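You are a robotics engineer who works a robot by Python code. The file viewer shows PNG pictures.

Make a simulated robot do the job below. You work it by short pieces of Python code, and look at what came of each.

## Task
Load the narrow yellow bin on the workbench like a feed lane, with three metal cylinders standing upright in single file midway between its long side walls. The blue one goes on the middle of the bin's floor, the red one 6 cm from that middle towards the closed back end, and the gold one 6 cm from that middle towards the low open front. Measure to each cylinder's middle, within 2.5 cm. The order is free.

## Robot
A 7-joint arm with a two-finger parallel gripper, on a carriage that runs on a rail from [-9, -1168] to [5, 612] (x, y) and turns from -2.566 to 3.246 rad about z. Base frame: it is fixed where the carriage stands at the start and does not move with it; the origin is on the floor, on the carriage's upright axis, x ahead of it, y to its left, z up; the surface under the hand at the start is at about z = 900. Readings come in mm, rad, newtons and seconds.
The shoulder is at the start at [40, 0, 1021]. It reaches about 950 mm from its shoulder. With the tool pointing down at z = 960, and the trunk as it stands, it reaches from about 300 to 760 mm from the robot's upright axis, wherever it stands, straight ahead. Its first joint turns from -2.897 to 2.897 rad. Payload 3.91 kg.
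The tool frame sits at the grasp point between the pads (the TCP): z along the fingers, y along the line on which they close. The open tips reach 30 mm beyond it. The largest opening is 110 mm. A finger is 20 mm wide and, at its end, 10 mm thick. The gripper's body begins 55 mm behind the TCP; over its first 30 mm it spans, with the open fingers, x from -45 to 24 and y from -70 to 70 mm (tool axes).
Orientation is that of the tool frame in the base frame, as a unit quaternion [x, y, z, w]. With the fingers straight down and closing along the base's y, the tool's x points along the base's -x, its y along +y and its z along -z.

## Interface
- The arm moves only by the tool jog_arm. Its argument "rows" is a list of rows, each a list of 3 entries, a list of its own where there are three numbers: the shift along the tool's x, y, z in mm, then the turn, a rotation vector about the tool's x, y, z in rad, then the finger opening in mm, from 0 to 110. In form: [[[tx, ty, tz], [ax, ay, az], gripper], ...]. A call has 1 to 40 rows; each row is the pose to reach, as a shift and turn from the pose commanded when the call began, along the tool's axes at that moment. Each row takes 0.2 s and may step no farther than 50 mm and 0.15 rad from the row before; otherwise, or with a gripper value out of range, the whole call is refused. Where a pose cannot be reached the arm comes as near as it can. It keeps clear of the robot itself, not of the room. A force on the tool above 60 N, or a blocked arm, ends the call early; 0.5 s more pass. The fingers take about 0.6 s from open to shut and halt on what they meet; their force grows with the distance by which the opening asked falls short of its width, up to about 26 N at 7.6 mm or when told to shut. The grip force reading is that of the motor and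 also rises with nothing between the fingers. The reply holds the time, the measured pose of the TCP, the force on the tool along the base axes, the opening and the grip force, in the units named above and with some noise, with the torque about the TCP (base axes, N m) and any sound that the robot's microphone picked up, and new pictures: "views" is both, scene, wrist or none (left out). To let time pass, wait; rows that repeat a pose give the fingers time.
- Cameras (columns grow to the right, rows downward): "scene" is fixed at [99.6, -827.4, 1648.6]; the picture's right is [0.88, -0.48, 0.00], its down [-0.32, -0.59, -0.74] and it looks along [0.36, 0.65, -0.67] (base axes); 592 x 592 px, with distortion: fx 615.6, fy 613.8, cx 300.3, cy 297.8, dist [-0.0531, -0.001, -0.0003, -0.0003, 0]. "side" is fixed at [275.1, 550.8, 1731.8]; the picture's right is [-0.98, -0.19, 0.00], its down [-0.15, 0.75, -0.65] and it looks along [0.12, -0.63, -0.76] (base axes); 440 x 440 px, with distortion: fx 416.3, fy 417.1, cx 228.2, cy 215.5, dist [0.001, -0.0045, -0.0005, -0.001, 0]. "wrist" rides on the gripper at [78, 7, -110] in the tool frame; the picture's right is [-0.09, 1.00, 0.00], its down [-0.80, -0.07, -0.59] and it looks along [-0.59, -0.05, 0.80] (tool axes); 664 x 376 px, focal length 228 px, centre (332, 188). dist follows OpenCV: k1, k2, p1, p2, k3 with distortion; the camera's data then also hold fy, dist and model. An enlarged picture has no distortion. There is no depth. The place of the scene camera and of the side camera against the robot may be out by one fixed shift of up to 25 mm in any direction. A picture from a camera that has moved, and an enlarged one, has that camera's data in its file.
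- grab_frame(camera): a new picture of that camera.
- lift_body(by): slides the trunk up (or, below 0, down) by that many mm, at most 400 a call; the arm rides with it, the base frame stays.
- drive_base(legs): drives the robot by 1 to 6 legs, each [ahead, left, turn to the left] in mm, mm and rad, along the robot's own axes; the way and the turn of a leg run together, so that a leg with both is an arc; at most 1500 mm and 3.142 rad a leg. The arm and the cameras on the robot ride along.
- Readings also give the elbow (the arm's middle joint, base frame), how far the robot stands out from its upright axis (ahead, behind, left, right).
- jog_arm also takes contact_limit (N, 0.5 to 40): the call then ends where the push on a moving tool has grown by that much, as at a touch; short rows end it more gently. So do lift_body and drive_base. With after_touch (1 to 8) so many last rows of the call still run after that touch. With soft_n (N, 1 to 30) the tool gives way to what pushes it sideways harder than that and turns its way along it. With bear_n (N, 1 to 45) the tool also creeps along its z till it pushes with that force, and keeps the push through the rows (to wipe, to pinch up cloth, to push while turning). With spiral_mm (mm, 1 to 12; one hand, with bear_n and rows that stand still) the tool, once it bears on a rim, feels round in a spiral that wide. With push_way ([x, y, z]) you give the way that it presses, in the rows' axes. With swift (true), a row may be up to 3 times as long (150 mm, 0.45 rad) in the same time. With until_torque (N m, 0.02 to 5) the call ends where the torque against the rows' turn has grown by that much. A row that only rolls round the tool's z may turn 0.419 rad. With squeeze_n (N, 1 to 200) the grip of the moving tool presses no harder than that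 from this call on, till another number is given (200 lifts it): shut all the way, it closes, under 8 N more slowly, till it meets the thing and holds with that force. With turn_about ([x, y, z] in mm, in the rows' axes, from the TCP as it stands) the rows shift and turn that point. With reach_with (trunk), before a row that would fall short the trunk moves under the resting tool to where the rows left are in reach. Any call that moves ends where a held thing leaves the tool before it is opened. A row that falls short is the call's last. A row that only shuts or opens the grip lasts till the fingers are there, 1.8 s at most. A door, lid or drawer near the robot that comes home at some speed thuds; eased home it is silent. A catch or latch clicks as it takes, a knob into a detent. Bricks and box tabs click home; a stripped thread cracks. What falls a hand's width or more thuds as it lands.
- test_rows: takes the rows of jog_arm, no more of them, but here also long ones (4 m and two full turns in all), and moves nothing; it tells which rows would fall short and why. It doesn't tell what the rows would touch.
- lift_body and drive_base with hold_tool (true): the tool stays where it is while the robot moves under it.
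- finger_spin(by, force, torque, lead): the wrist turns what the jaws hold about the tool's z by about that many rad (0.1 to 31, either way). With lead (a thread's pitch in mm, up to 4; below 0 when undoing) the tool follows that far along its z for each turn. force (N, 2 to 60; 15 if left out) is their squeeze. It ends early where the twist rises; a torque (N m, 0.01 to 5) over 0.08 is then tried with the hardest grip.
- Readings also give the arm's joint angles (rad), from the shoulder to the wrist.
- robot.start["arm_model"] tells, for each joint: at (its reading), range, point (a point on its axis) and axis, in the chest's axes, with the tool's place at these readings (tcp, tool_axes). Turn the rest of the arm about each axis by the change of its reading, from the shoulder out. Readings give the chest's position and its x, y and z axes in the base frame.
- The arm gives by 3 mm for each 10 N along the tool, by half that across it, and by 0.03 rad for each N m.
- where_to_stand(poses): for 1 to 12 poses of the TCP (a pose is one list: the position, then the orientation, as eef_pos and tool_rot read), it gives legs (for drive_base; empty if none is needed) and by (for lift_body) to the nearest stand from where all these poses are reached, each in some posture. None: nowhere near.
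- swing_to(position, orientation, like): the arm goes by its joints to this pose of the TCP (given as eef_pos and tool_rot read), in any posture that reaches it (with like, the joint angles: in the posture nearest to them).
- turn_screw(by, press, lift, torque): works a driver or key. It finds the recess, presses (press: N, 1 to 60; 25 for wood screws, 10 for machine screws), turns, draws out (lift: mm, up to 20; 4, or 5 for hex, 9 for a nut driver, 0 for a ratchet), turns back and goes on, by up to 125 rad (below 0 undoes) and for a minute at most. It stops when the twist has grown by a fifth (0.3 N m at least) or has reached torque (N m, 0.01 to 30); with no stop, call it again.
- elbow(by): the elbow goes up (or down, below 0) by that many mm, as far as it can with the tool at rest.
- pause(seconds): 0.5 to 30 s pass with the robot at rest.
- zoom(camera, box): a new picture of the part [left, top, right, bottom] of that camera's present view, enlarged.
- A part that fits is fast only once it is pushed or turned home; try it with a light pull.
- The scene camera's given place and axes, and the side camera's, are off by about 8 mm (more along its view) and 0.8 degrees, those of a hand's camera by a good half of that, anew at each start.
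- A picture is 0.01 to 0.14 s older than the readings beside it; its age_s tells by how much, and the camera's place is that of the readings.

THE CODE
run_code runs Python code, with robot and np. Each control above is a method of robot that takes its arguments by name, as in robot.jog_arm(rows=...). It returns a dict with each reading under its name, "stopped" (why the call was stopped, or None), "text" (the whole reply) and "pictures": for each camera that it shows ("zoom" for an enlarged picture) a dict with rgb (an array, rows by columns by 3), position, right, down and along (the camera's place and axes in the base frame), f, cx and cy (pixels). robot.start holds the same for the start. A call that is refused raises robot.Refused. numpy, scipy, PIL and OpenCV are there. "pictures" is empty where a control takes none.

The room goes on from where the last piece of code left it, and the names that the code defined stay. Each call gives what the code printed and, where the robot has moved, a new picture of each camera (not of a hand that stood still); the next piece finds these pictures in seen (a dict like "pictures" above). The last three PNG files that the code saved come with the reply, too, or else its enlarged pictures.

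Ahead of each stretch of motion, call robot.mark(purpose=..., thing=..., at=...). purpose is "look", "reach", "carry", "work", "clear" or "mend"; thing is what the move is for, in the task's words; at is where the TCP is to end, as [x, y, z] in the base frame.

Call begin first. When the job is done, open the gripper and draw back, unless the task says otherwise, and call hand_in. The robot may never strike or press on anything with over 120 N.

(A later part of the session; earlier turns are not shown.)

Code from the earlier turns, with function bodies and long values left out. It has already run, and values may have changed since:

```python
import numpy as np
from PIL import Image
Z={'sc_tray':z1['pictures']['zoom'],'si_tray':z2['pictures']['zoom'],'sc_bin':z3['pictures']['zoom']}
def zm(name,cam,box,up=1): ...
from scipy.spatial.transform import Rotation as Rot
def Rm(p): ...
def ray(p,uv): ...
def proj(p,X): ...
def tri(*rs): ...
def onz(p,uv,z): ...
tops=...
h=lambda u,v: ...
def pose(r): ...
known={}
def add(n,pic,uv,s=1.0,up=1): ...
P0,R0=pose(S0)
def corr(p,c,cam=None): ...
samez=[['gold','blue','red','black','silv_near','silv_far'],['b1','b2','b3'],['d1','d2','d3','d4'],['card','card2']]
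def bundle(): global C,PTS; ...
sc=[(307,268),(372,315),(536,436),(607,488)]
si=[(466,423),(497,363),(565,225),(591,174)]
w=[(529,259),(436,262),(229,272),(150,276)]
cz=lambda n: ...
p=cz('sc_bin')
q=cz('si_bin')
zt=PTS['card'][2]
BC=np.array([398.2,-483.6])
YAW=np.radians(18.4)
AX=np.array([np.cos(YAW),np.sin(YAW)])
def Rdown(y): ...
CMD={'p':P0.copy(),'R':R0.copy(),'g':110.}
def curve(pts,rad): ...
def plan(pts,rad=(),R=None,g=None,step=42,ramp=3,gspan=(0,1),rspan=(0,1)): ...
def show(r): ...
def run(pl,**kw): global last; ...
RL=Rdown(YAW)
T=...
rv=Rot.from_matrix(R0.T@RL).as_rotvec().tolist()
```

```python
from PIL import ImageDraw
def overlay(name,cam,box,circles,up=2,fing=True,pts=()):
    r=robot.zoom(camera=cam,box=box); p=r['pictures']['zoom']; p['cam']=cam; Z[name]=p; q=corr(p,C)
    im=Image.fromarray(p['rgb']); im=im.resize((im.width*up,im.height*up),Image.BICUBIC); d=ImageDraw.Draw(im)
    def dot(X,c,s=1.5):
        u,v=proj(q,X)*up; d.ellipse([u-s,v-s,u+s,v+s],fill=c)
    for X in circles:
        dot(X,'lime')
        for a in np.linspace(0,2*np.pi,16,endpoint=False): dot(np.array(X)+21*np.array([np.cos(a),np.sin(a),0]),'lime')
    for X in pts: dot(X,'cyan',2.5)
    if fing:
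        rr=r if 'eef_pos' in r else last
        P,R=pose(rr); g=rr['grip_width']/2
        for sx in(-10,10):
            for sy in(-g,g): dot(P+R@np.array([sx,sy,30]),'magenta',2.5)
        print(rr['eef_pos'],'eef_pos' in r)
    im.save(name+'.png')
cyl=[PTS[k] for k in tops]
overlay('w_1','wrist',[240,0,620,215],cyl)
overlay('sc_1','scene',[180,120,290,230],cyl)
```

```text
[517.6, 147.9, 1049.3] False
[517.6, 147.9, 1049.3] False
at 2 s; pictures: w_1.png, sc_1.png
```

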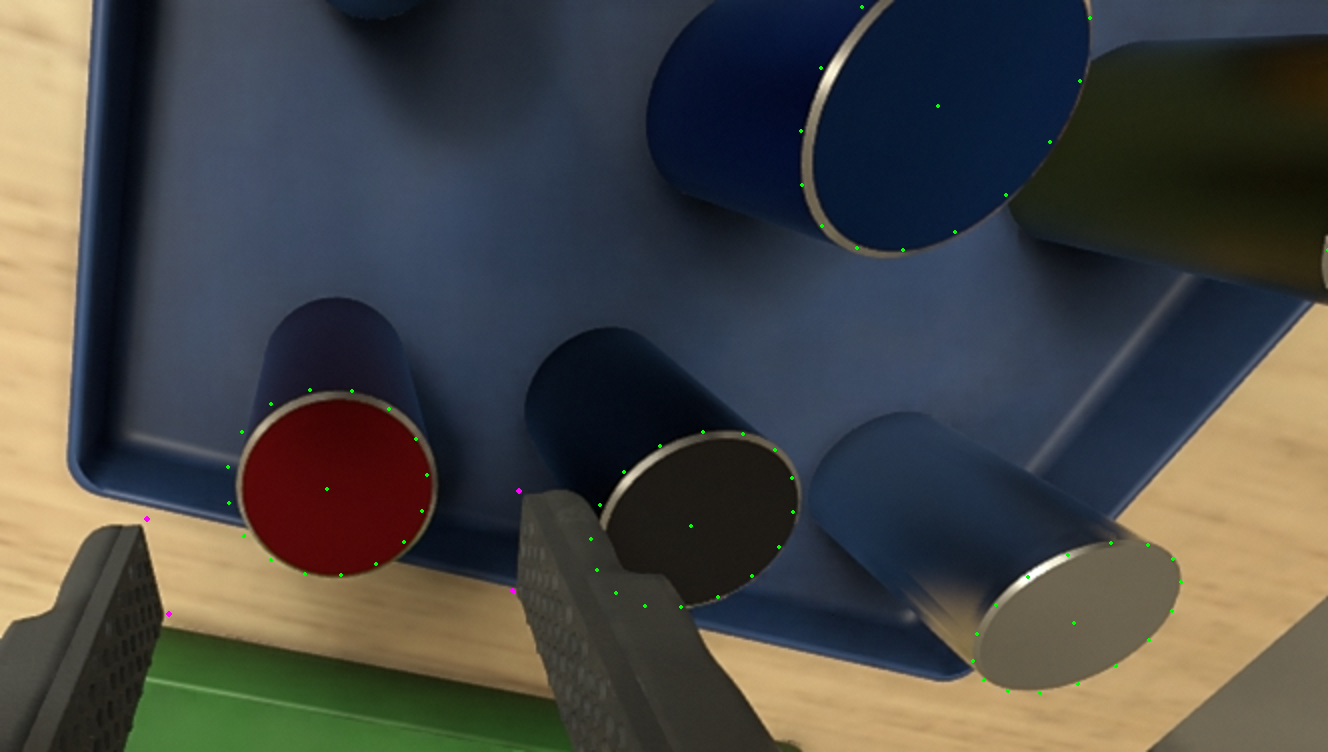

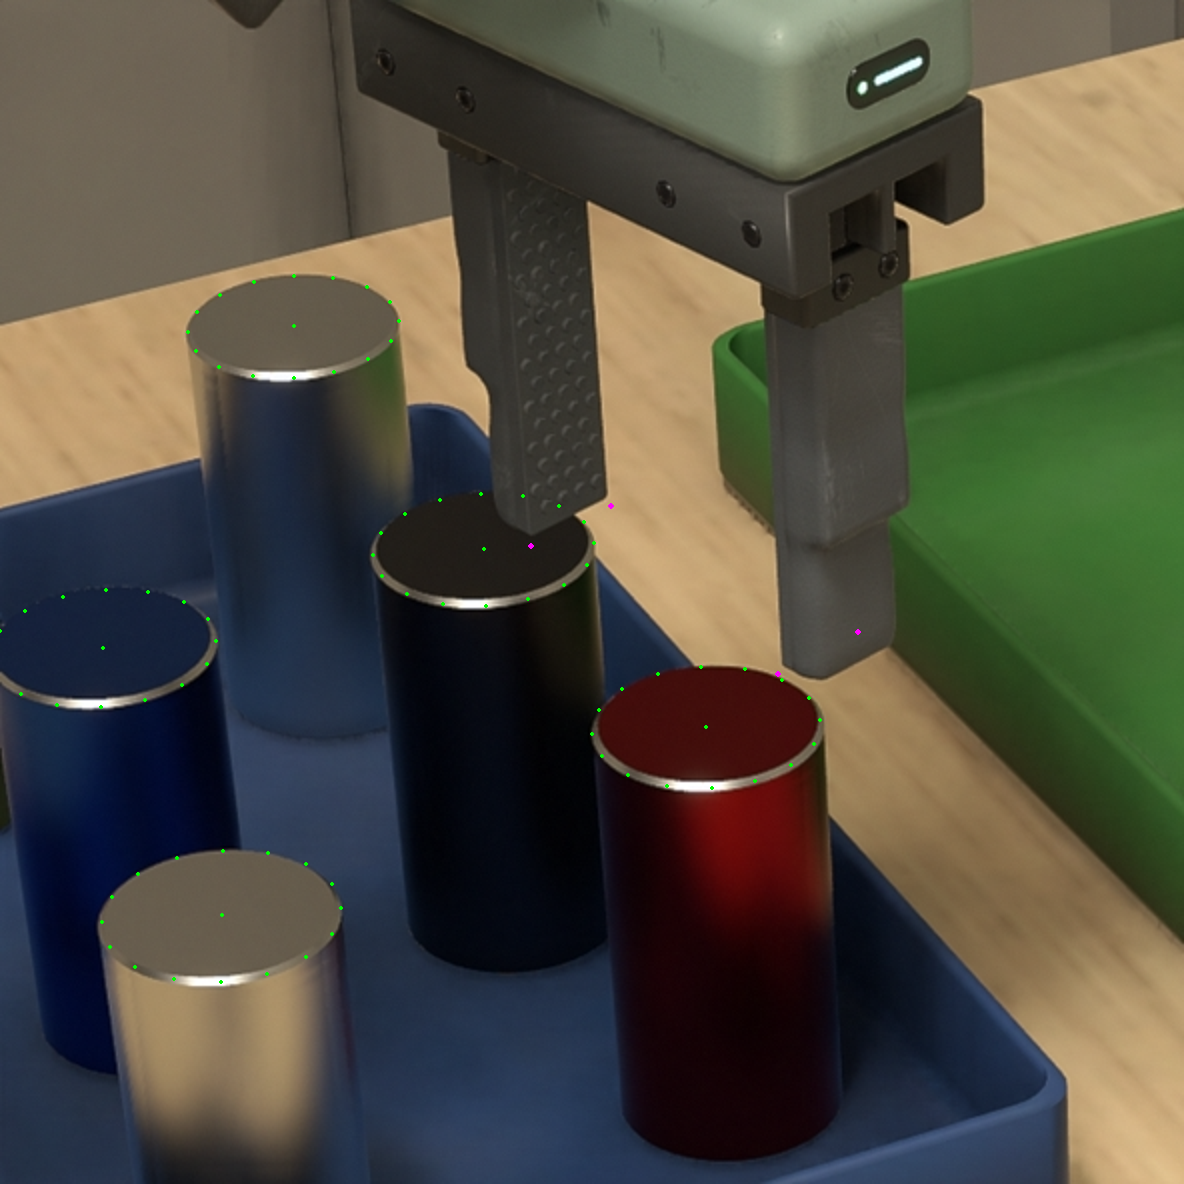

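```python
P1,R1=pose(last); g=32.5
for n,t in {'g++':(10,g,30),'g-+':(-10,g,30),'g+-':(10,-g,30)}.items(): known[n]=P1+R1@np.array(t)
add('g++','sc_1',(530,536),2,2);add('g-+','sc_1',(607,497),2,2);add('g+-','sc_1',(783,664),2.5,2)
for i,(uv,y) in enumerate(zip([(385,62),(465,99),(666,193),(752,233)],[45,25,-25,-45])):
    known[f't{i}']=P1+R1@np.array([23.1,y,-63.3]); add(f't{i}','sc_1',uv,2,2)
add('red','w_1',(337,490),1.5,2);add('black','w_1',(699,526),2,2);add('blue','w_1',(942,110),2,2);add('silv_far','w_1',(1075,622),2,2)
Z['wrist1']=dict(seen['wrist']);Z['wrist1']['cam']='wrist'
add('T','wrist1',(60,101),1.2)
bundle()
p=cz('sc_bin'); b4=onz(p,(275,483),PTS['b1'][2]); cs=np.array([PTS['b1'],PTS['b2'],PTS['b3'],b4]); print(cs.mean(0)); d=cs[0]+cs[1]-cs[2]-cs[3]; print(np.degrees(np.arctan2(d[1],d[0])))
print(Z['w_1']['position'],Z['wrist1']['position'])
```

```text
cost 27.14981612396544 cam [-0.1  0.6  0.1 -0.1  1.   0.3 -0.4  0.1 -0.8 -0.3 -0.8  1.1 -0.5 -0.8
  3.8  0.1 -1.4 -1.3  0.2  0.6 -0.5]
T [ 572.6 -116.5  919.4] [0.9 0.8 1. ]
b1 [ 482.8 -382.  1023. ] [1.4 1.6 1.6]
b2 [ 528.8 -519.2 1023.3] [1.6 1.7 1.6]
b3 [ 264.8 -453.4 1023.3] [1.5 1.7 1.7]
ball [ 557.2 -301.1  961.4] [1.  1.  1.2]
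black [508.1 227.3 987.7] [0.7 1.  0.9]
blue [430.5 228.7 987.5] [0.5 0.9 0.9]
card [ 372.5 -234.5  902. ] [1.1 1.1 1.5]
card2 [ 303.  -363.7  902.1] [1.3 1.3 1.6]
d1 [561.8 -32.  918.1] [0.9 0.8 1. ]
d2 [585.4 -32.3 918. ] [0.9 0.8 1. ]
d3 [584.8 -91.7 918.1] [0.9 0.8 1.1]
d4 [561.  -91.7 918.3] [0.9 0.8 1.1]
gold [418.1 323.8 987.6] [0.8 1.3 1. ]
lid [ 526.1 -240.9  907.5] [1.  1.  1.3]
pad [ 526.9 -100.2  915.5] [0.9 0.8 1.2]
red [518.4 148.3 987.7] [0.6 0.7 0.9]
s0 [ 533.2  -17.  1268.4] [0.5 0.6 0.4]
s1 [ 532.9  -37.8 1268.3] [0.5 0.5 0.4]
s2 [ 533.   -87.6 1268.4] [0.5 0.5 0.4]
s3 [ 533.1 -108.  1268.4] [0.5 0.5 0.4]
silv_far [510.  326.4 987.7] [0.8 1.2 0.9]
silv_near [415.6 132.6 987.7] [0.7 1.1 0.9]
[ 396.7 -486.7 1023.1]
18.303383910820944
[ 441.3  129.7 1160.4] [ 441.3  129.7 1160.4]
at 2 s; pictures: none, as the robot has not moved
```

```python
BC=np.array([396.9,-486.2]); ZG=982
def grip(pl,g):
    rows,end,W=pl; rows=rows+[[rows[-1][0],rows[-1][1],rows[-1][2]],[rows[-1][0],rows[-1][1],g]]; end=dict(end,g=g); return rows,end,W
robot.mark(purpose='reach',thing='red cylinder',at=[518.4,147.8,ZG])
r=run(grip(plan([[518.4,147.8,ZG]],step=26,ramp=2),0))
overlay('sc_2','scene',[190,140,300,250],[PTS['red']])
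```

```text
{'stopped': None, 't': 4.6, 'eef_pos': [518.9, 146.6, 983.0], 'tool_rot': [-0.159, 0.987, 0.001, -0.001], 'ft_force': [-0.6, 1.1, 0.7], 'ft_torque': [-0.03, 0.02, 0.03], 'grip_width': 42.9, 'grasp_force': 26.3}
[518.9, 146.6, 983.0] False
at 5 s; pictures: scene, wrist, side, sc_2.png
```

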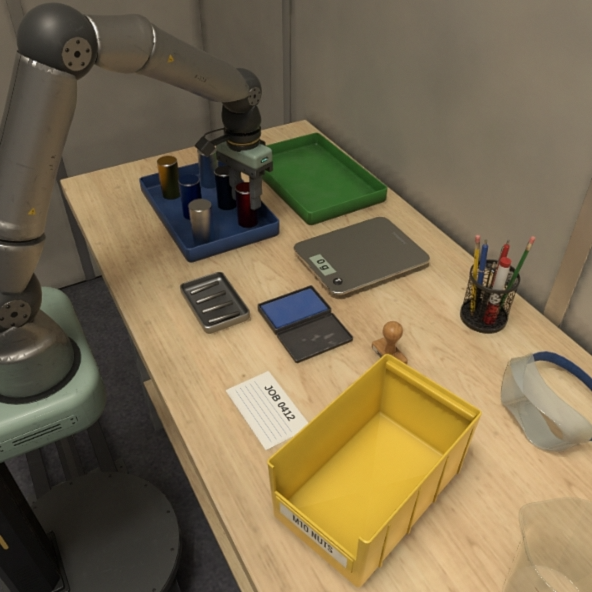

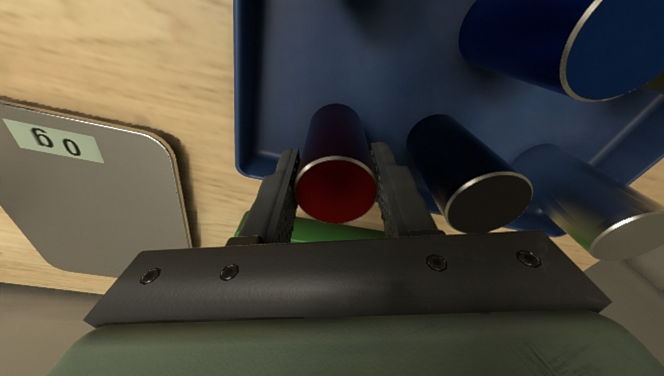

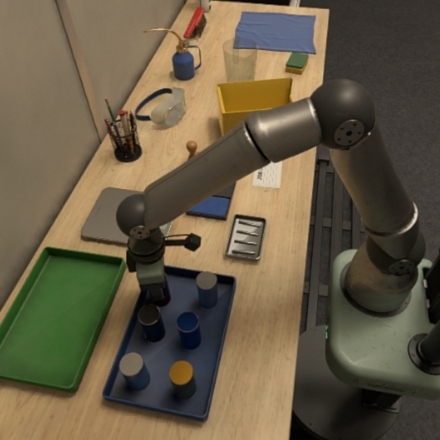

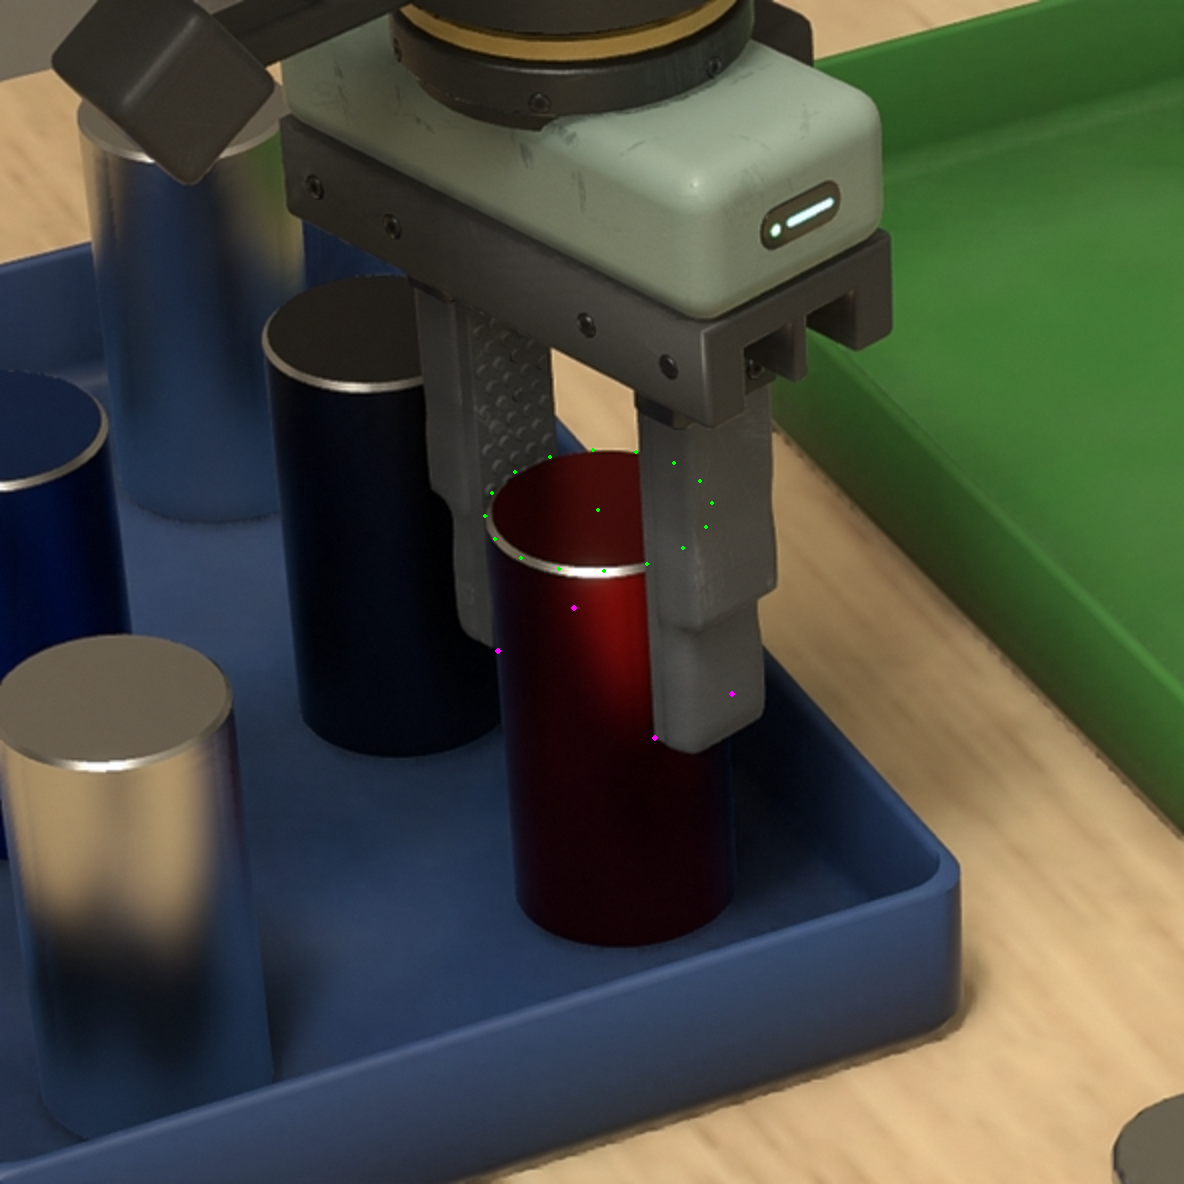

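```python
TG={'red':BC+60*AX,'blue':BC.copy(),'gold':BC-60*AX}
t=TG['red']
robot.mark(purpose='carry',thing='red cylinder',at=[*map(float,t),981])
pl=plan([[*CMD['p'][:2],1145],[*t,1145],[*t,1106]],[(90,110),(70,38)],step=44,ramp=3)
print(pl[2])
r=run(pl)
def binpts(): return list(cs)
P,R=pose(last)
overlay('sc_3','scene',[255,265,525,535],[P+[0,0,4.6],P+[0,0,-77],[*t,905]],pts=binpts())
overlay('w_3','wrist',[0,0,664,376],[[*TG[k],905] for k in TG],pts=binpts())
```

```text
[[ 518.4  147.8  992.6]
 [ 518.4  147.8 1013.8]
 [ 518.4  147.8 1045.7]
 [ 517.9  143.3 1087.7]
 [ 515.5  120.3 1122.6]
 [ 511.5   82.4 1140.3]
 [ 507.1   40.5 1145. ]
 [ 502.7   -1.7 1145. ]
 [ 498.3  -44.  1145. ]
 [ 493.8  -86.2 1145. ]
 [ 489.4 -128.4 1145. ]
 [ 485.  -170.6 1145. ]
 [ 480.5 -212.9 1145. ]
 [ 476.1 -255.1 1145. ]
 [ 471.7 -297.3 1145. ]
 [ 467.2 -339.5 1145. ]
 [ 462.8 -381.8 1145. ]
 [ 458.4 -423.9 1143.3]
 [ 455.3 -453.6 1133.2]
 [ 454.  -466.  1116.5]
 [ 453.8 -467.3 1106. ]]
{'stopped': None, 't': 9.3, 'eef_pos': [453.6, -467.5, 1103.5], 'tool_rot': [-0.159, 0.987, 0.0, 0.0], 'ft_force': [0.5, -0.1, -3.1], 'ft_torque': [0.03, 0.0, -0.03], 'grip_width': 42.9, 'grasp_force': 26.4}
[453.6, -467.5, 1103.5] False
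[453.6, -467.5, 1103.5] False
at 9 s; pictures: scene, wrist, side, sc_3.png, w_3.png
```

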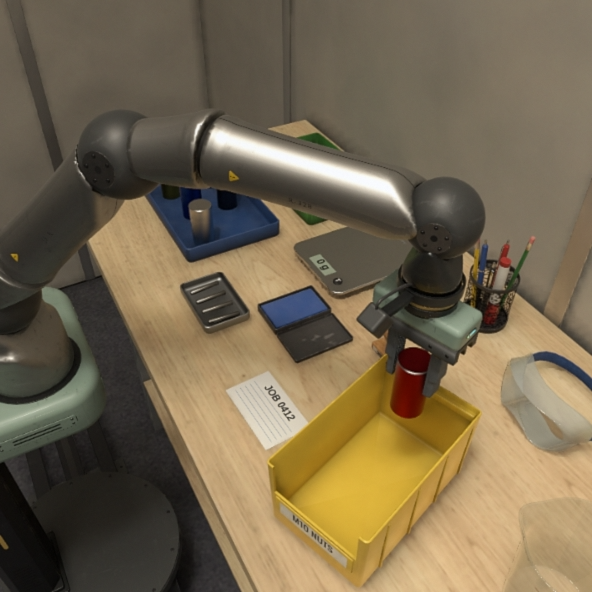

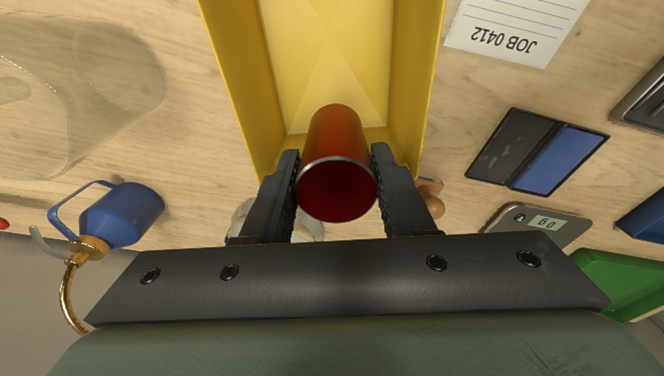

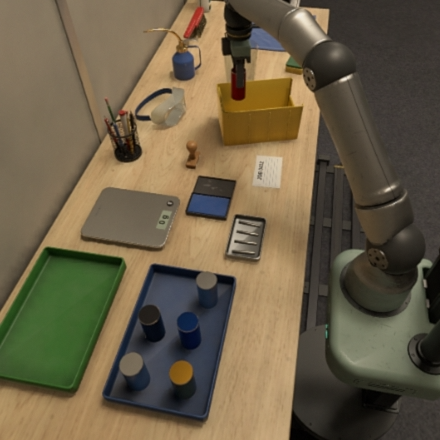

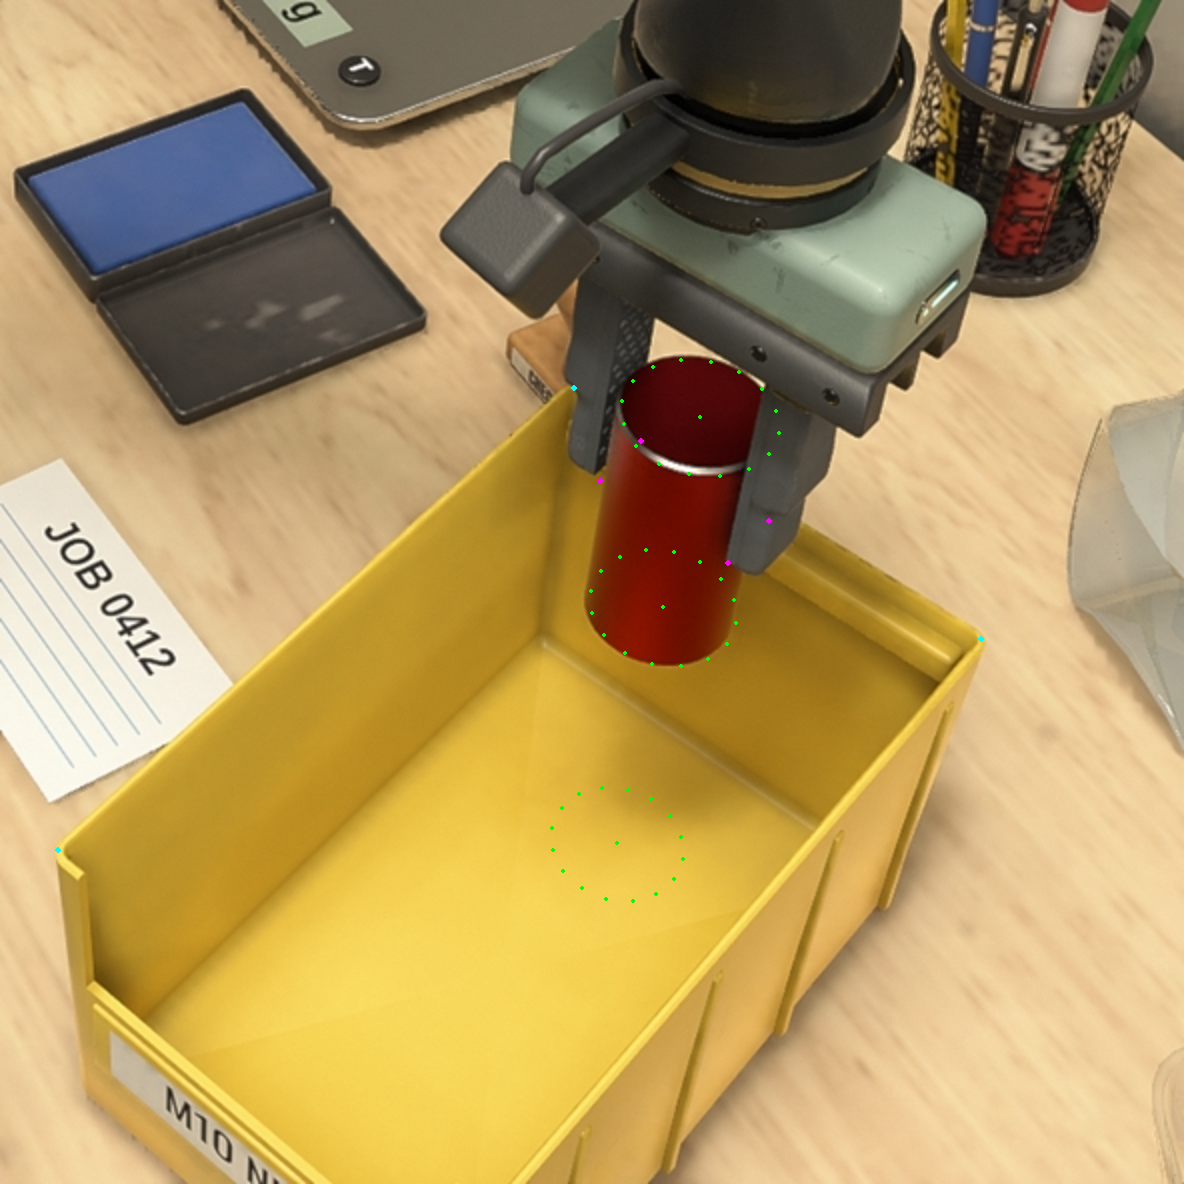

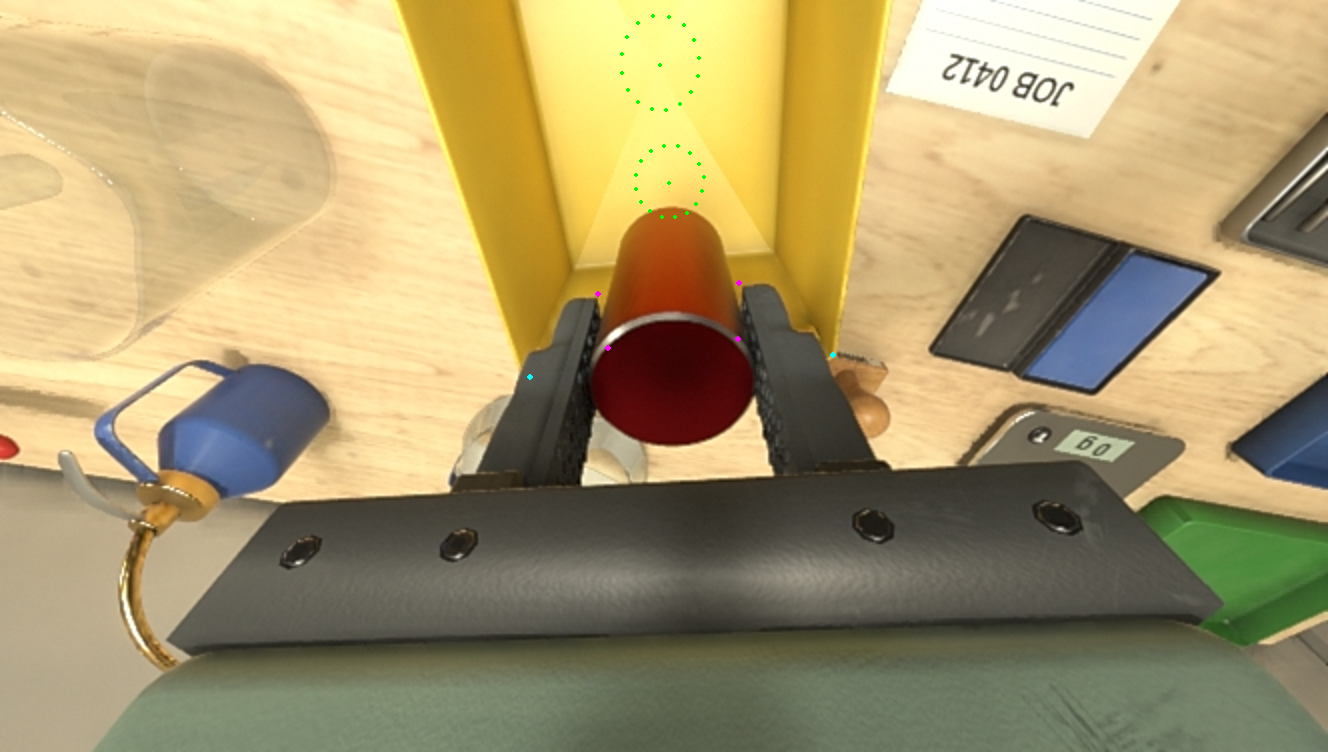

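```python
def touch(zend=975,dz=2.5,lim=3):
    n=int(np.ceil((CMD['p'][2]-zend)/dz)); d=CMD['p'][2]-zend
    rows=[[[0,0,float(d*(i+1)/n)],[0,0,0],0] for i in range(n)]
    return run((rows,dict(p=CMD['p']-[0,0,d],R=CMD['R'],g=0),None),contact_limit=lim)
r=run(plan([[*t,992]],step=32,ramp=2))
if not r['stopped']: r=touch()
P,R=pose(last)
overlay('sc_4','scene',[255,305,525,575],[P+[0,0,4.6],[*t,905]],pts=binpts())
```

```text
{'stopped': None, 't': 10.9, 'eef_pos': [453.1, -466.2, 989.8], 'tool_rot': [-0.159, 0.987, 0.0, 0.0], 'ft_force': [0.0, 0.2, -4.8], 'ft_torque': [-0.02, 0.02, -0.04], 'grip_width': 42.9, 'grasp_force': 26.2}
{'stopped': "stopped in row 5: the force on the tool changed by as much as was asked; the commanded pose now lies on the row's line, as far along as the tool got", 't': 12.4, 'eef_pos': [453.9, -467.5, 983.7], 'tool_rot': [-0.159, 0.987, 0.0, 0.0], 'ft_force': [-0.4, 0.6, -2.8], 'ft_torque': [0.0, -0.02, -0.02], 'grip_width': 42.9, 'grasp_force': 26.1}
t: 12.4
eef_pos: [453.9, -467.5, 983.7]
tool_rot: [-0.159, 0.987, 0.0, 0.0]
ft_force: [-0.4, 0.6, -2.8]
ft_torque: [0.0, -0.02, -0.02]
grip_width: 42.9
grasp_force: 26.1
joint angles: [0.737, 0.716, -0.187, 1.236, 0.131, 1.204, -1.246]
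elbow: [240.8, -192.1, 1284.8]
joints allow a turn about the tool's z of: [4.712, -2.094]
trunk travel left (down, up): [-466.0, 124.0]
robot x, y, heading: [-2.8, 2.0, -0.002]
stands out: [509.0, 209.0, 823.0, 1379.0]
chest position: [-0.3, 0.1, 1019.9]
chest axes: [[1.0, 0.0, -0.0001], [0.0, 1.0, 0.0001], [0.0001, -0.0001, 1.0]]
stopped in row 5: the force on the tool changed by as much as was asked; the commanded pose now lies on the row's line, as far along as the tool got
[453.9, -467.5, 983.7] False
at 12 s; pictures: scene, wrist, side, sc_4.png
```

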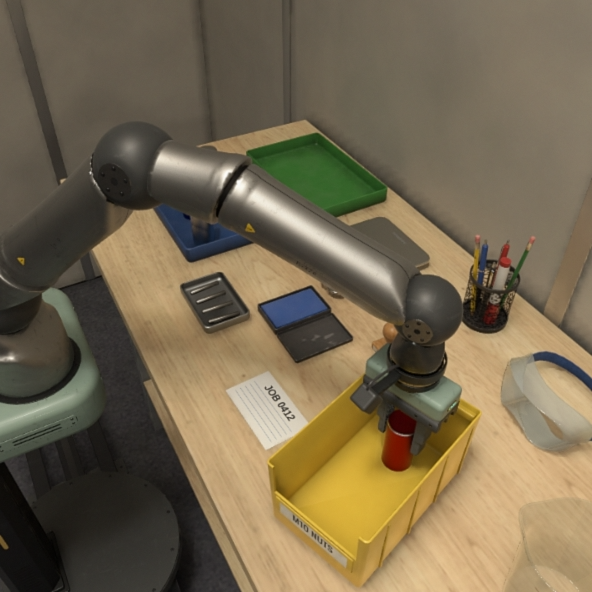

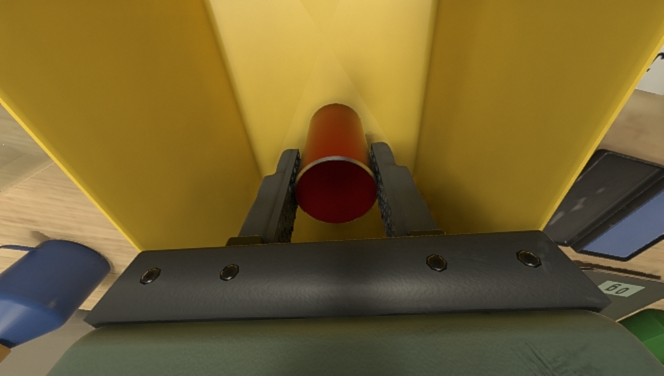

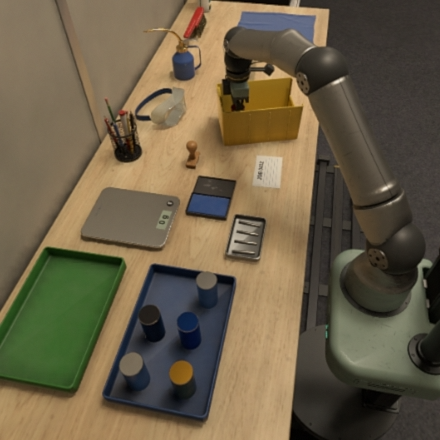

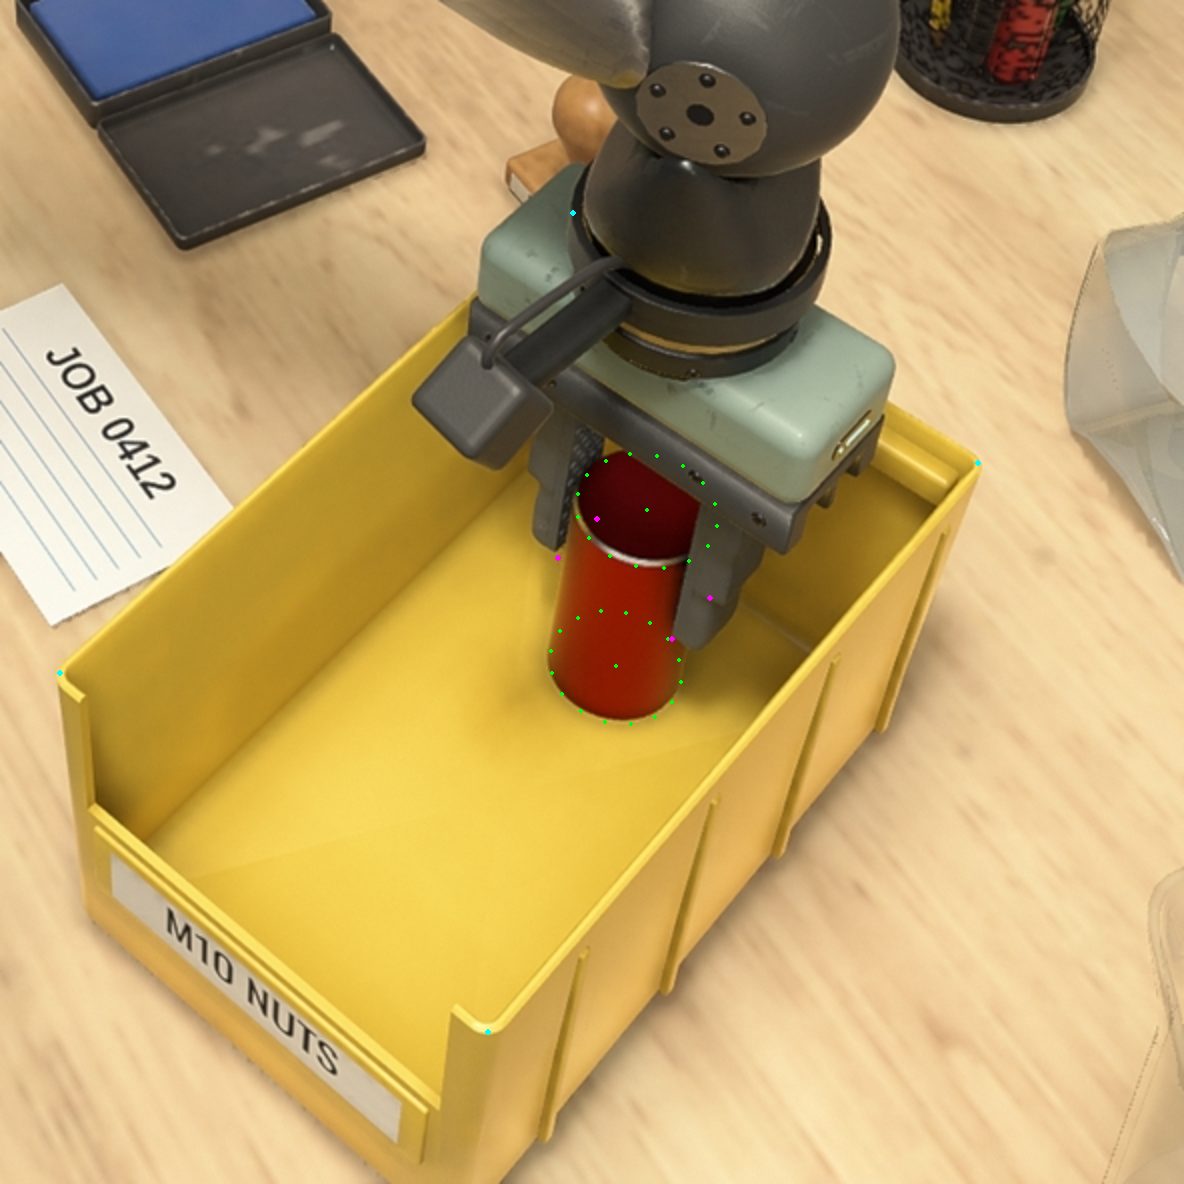

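```python
def release(name,zup=1082):
    t=TG[name]; CMD.update(p=np.array([*t,last['eef_pos'][2]+0.5]),R=RL,g=0)
    robot.mark(purpose='clear',thing=name+' cylinder',at=[*map(float,t),zup])
    CMD['g']=64
    rows,end,W=plan([[*t,zup]],step=36,ramp=2)
    return run(([[[0,0,0],[0,0,0],64]]+rows,end,W))
r=release('red')
overlay('sc_5','scene',[255,305,525,575],[[*t,988],[*t,906]],pts=binpts())
overlay('si_5','side',[90,260,250,420],[PTS[k] for k in tops if k!='red'])
```

```text
{'stopped': None, 't': 14.3, 'eef_pos': [454.6, -466.9, 1081.3], 'tool_rot': [-0.159, 0.987, 0.0, 0.0], 'ft_force': [1.1, 0.2, -0.2], 'ft_torque': [0.0, -0.01, 0.02], 'grip_width': 63.8, 'grasp_force': 0.1}
[454.6, -466.9, 1081.3] False
[454.6, -466.9, 1081.3] False
at 14 s; pictures: scene, wrist, side, sc_5.png, si_5.png
```

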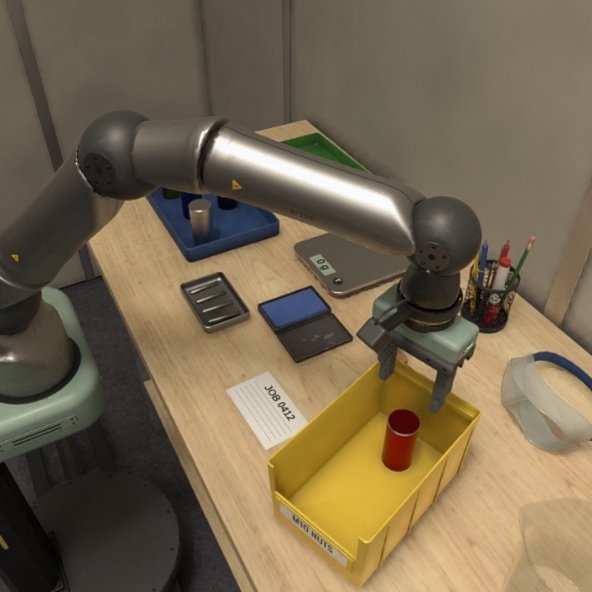

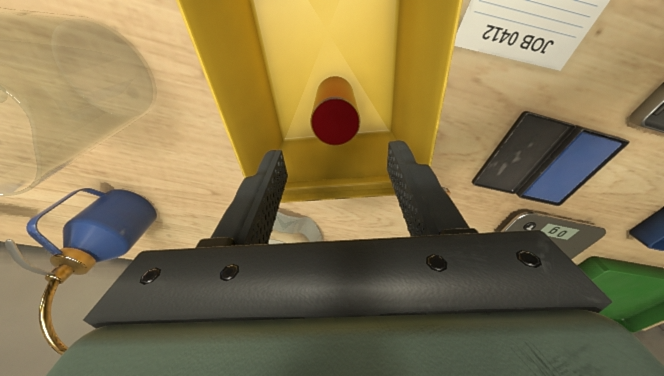

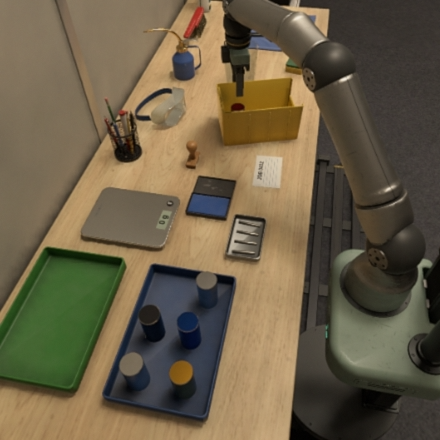

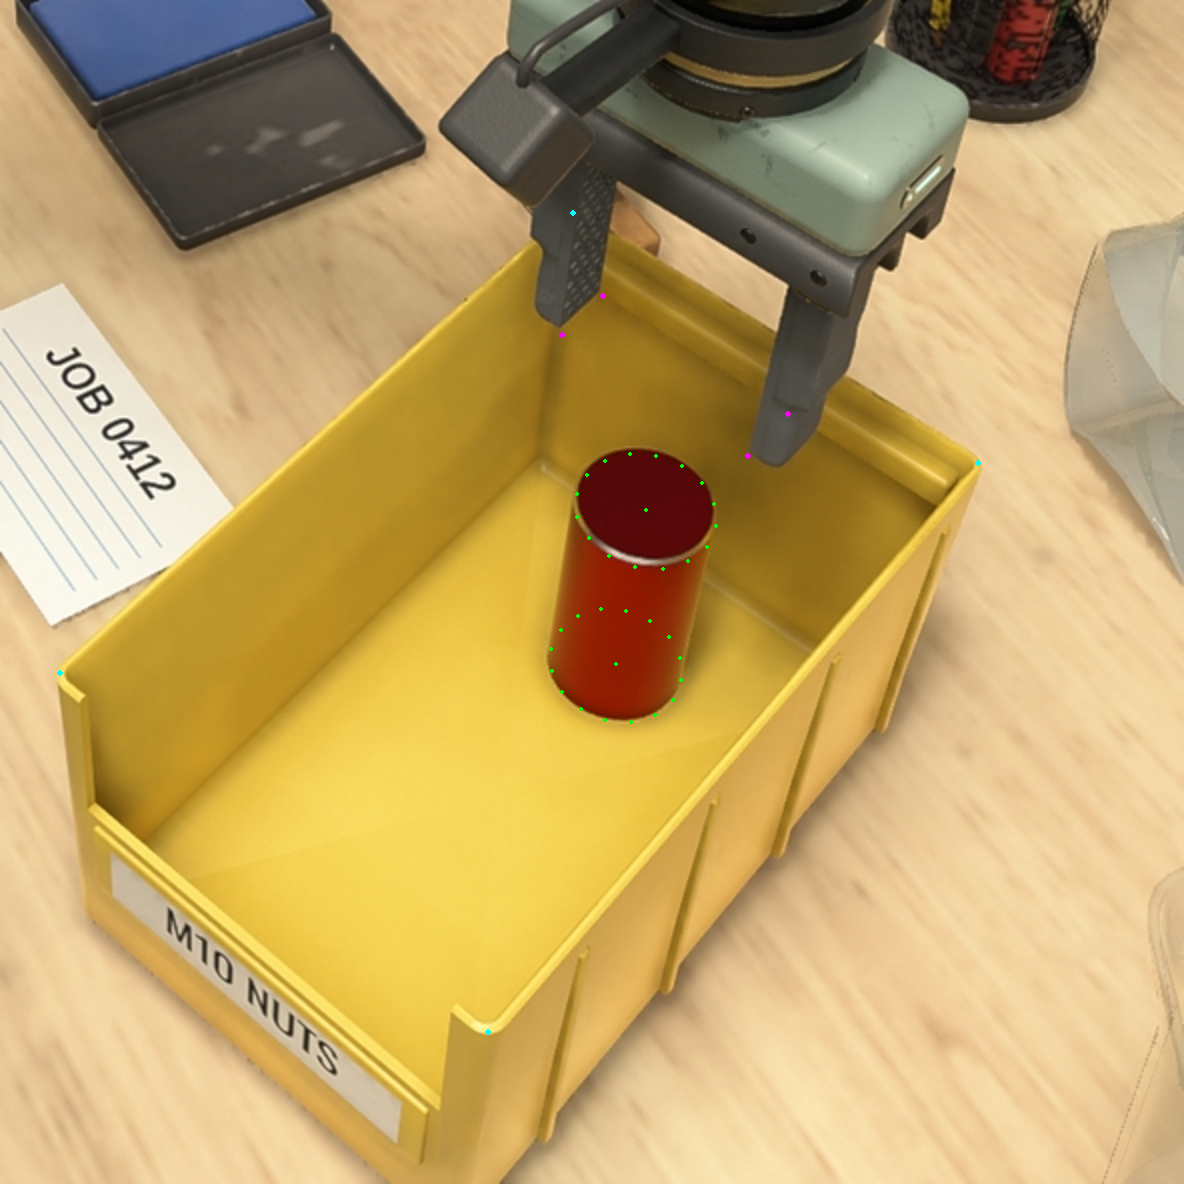

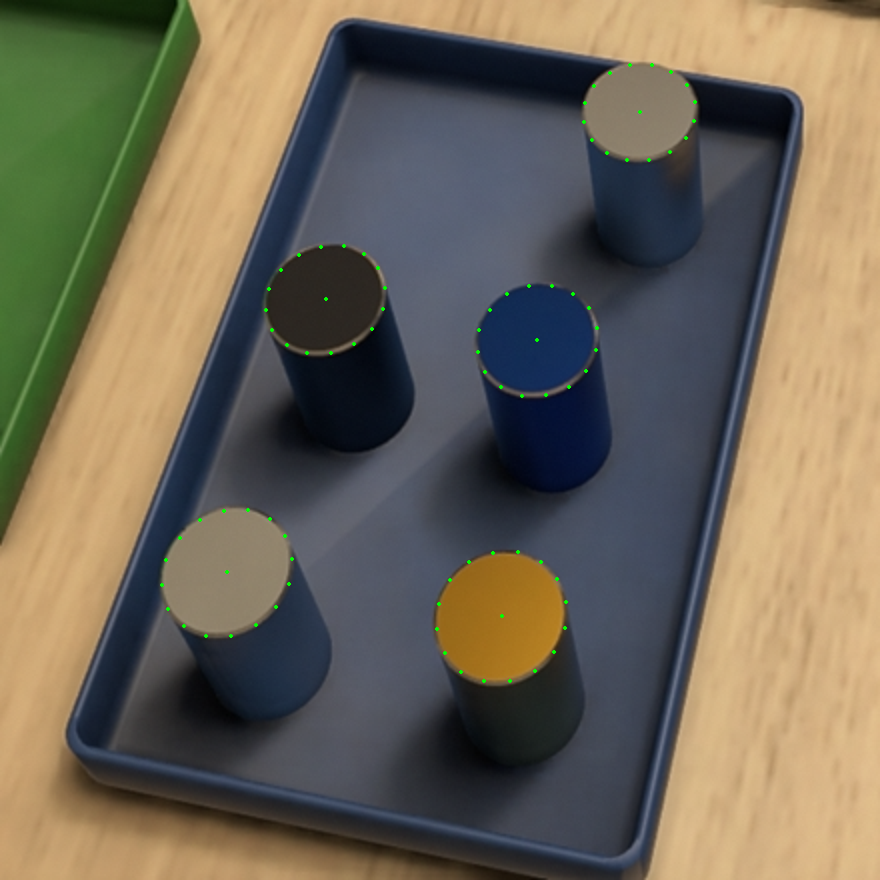

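```python
def pick(name):
    xy=PTS[name][:2]
    robot.mark(purpose='reach',thing=name+' cylinder',at=[*map(float,xy),ZG])
    pl=plan([[*xy,1098],[*xy,ZG]],[(90,58)],step=44,ramp=4)
    print(pl[2][-8:])
    return run(grip(pl,0))
r=pick('blue')
overlay('sc_6','scene',[140,130,260,250],[PTS[k] for k in tops if k!='red'])
```

```text
[[ 434.8   99.2 1095. ]
 [ 433.4  142.8 1096. ]
 [ 431.9  186.  1091.4]
 [ 430.7  221.5 1067.9]
 [ 430.5  228.7 1034.3]
 [ 430.5  228.7 1008.2]
 [ 430.5  228.7  990.7]
 [ 430.5  228.7  982. ]]
{'stopped': None, 't': 19.9, 'eef_pos': [430.5, 231.4, 983.0], 'tool_rot': [-0.158, 0.987, 0.001, 0.0], 'ft_force': [0.8, 0.9, -0.4], 'ft_torque': [0.02, -0.01, -0.02], 'grip_width': 42.5, 'grasp_force': 26.4}
[430.5, 231.4, 983.0] False
at 20 s; pictures: scene, wrist, side, sc_6.png
```

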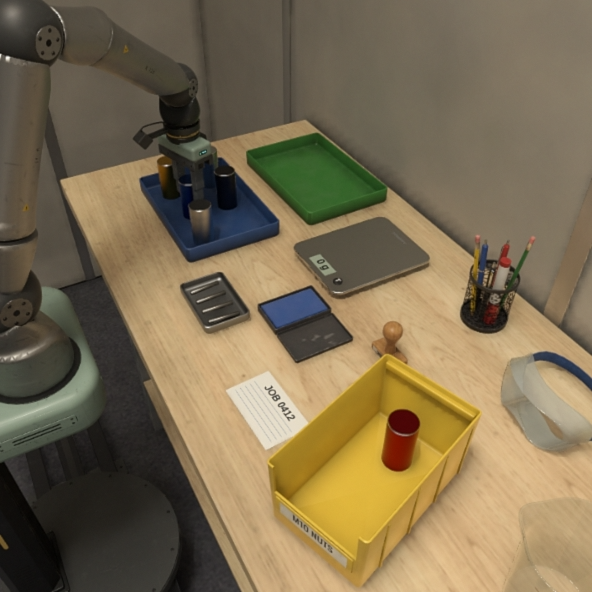

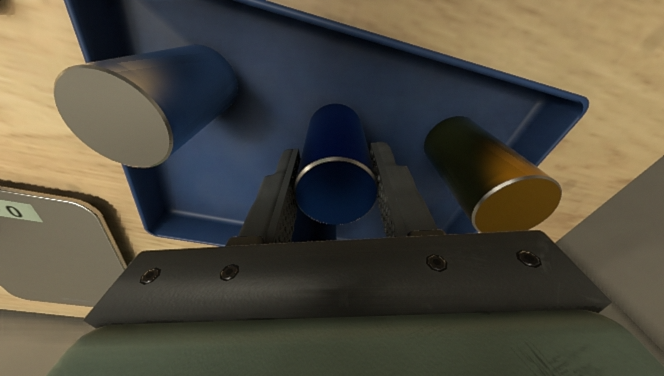

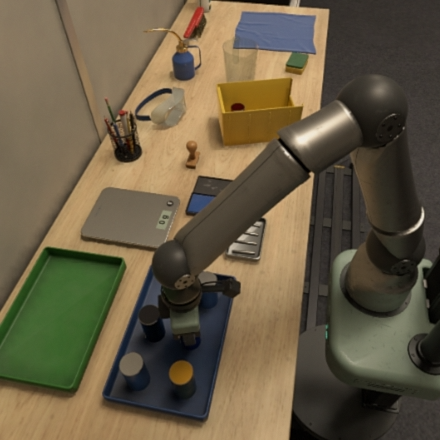

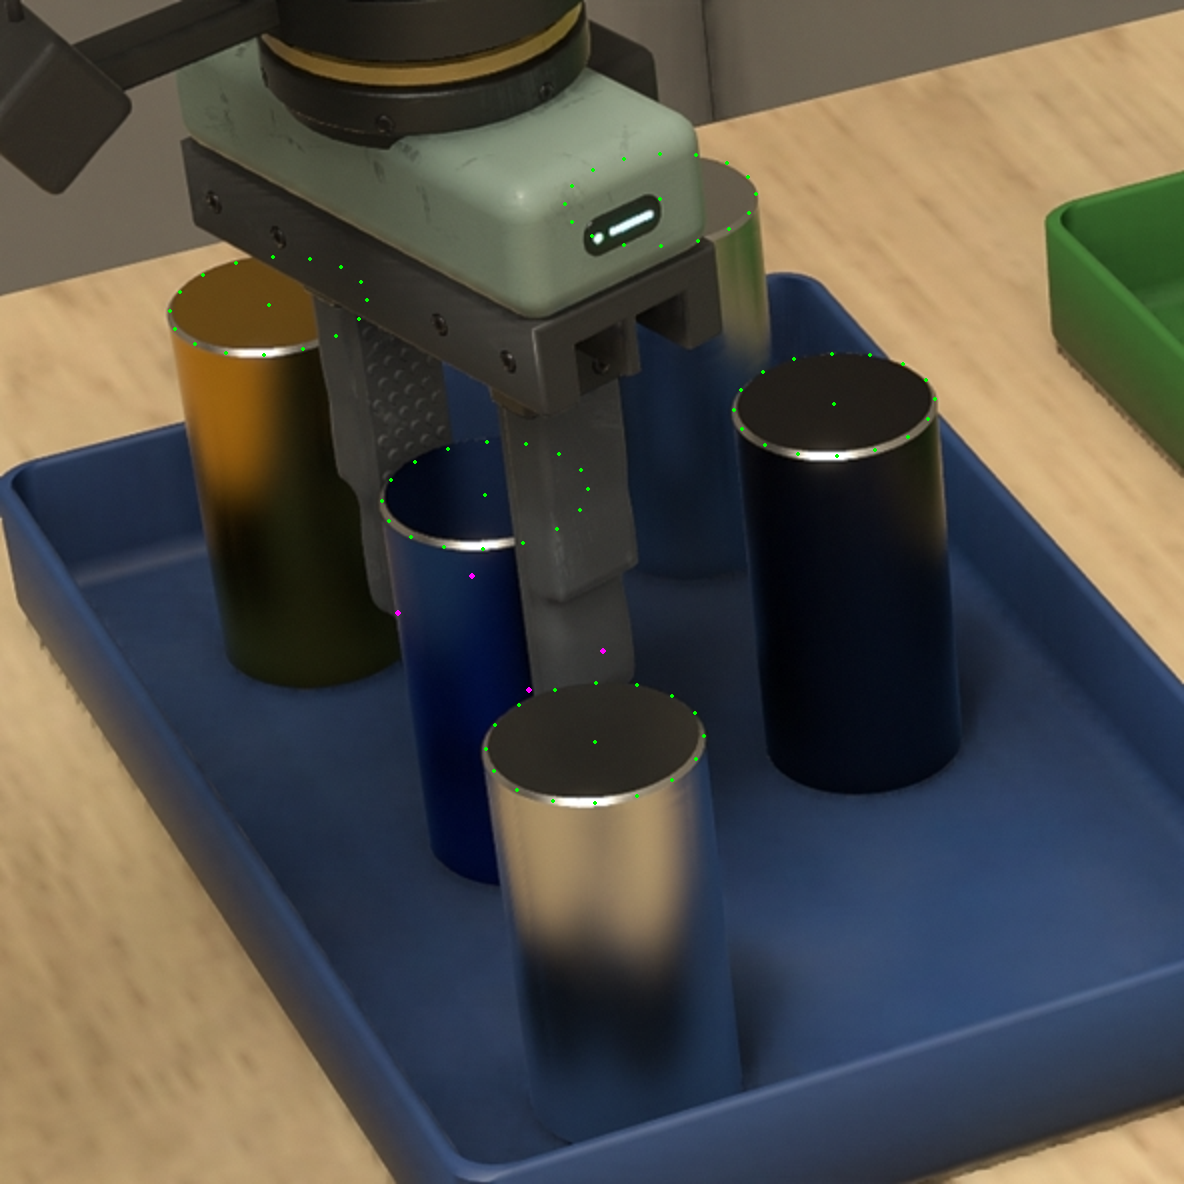

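```python
def carry(name):
    t=TG[name]
    robot.mark(purpose='carry',thing=name+' cylinder',at=[*map(float,t),983])
    pl=plan([[*CMD['p'][:2],1145],[*t,1145],[*t,993]],[(75,90),(70,55)],step=44,ramp=4)
    print(len(pl[0]))
    r=run(pl)
    if not r['stopped']: r=touch(zend=976)
    return r
r=carry('blue')
overlay('sc_7','scene',[255,305,525,575],[[*TG[k],z] for k in('red','blue') for z in (906,988)],pts=binpts())
```

```text
27
{'stopped': None, 't': 25.8, 'eef_pos': [399.8, -485.7, 990.5], 'tool_rot': [-0.158, 0.987, 0.0, -0.001], 'ft_force': [-0.2, -0.8, -2.0], 'ft_torque': [0.01, 0.02, -0.03], 'grip_width': 42.5, 'grasp_force': 26.3}
{'stopped': "stopped in row 6: the force on the tool changed by as much as was asked; the commanded pose now lies on the row's line, as far along as the tool got", 't': 27.4, 'eef_pos': [397.2, -485.4, 982.6], 'tool_rot': [-0.158, 0.987, 0.0, -0.001], 'ft_force': [0.9, -0.8, -2.2], 'ft_torque': [-0.06, -0.02, -0.01], 'grip_width': 42.5, 'grasp_force': 25.8}
t: 27.4
eef_pos: [397.2, -485.4, 982.6]
tool_rot: [-0.158, 0.987, 0.0, -0.001]
ft_force: [0.9, -0.8, -2.2]
ft_torque: [-0.06, -0.02, -0.01]
grip_width: 42.5
grasp_force: 25.8
joint angles: [0.75, 0.665, -0.297, 1.346, 0.197, 1.161, -1.386]
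elbow: [227.7, -188.3, 1297.2]
joints allow a turn about the tool's z of: [4.887, -2.269]
trunk travel left (down, up): [-466.0, 124.0]
robot x, y, heading: [-2.8, 2.0, -0.002]
stands out: [451.0, 209.0, 823.0, 1379.0]
chest position: [-0.3, 0.1, 1019.9]
chest axes: [[1.0, 0.0, -0.0001], [0.0, 1.0, 0.0001], [0.0001, -0.0001, 1.0]]
stopped in row 6: the force on the tool changed by as much as was asked; the commanded pose now lies on the row's line, as far along as the tool got
[397.2, -485.4, 982.6] False
at 27 s; pictures: scene, wrist, side, sc_7.png
```

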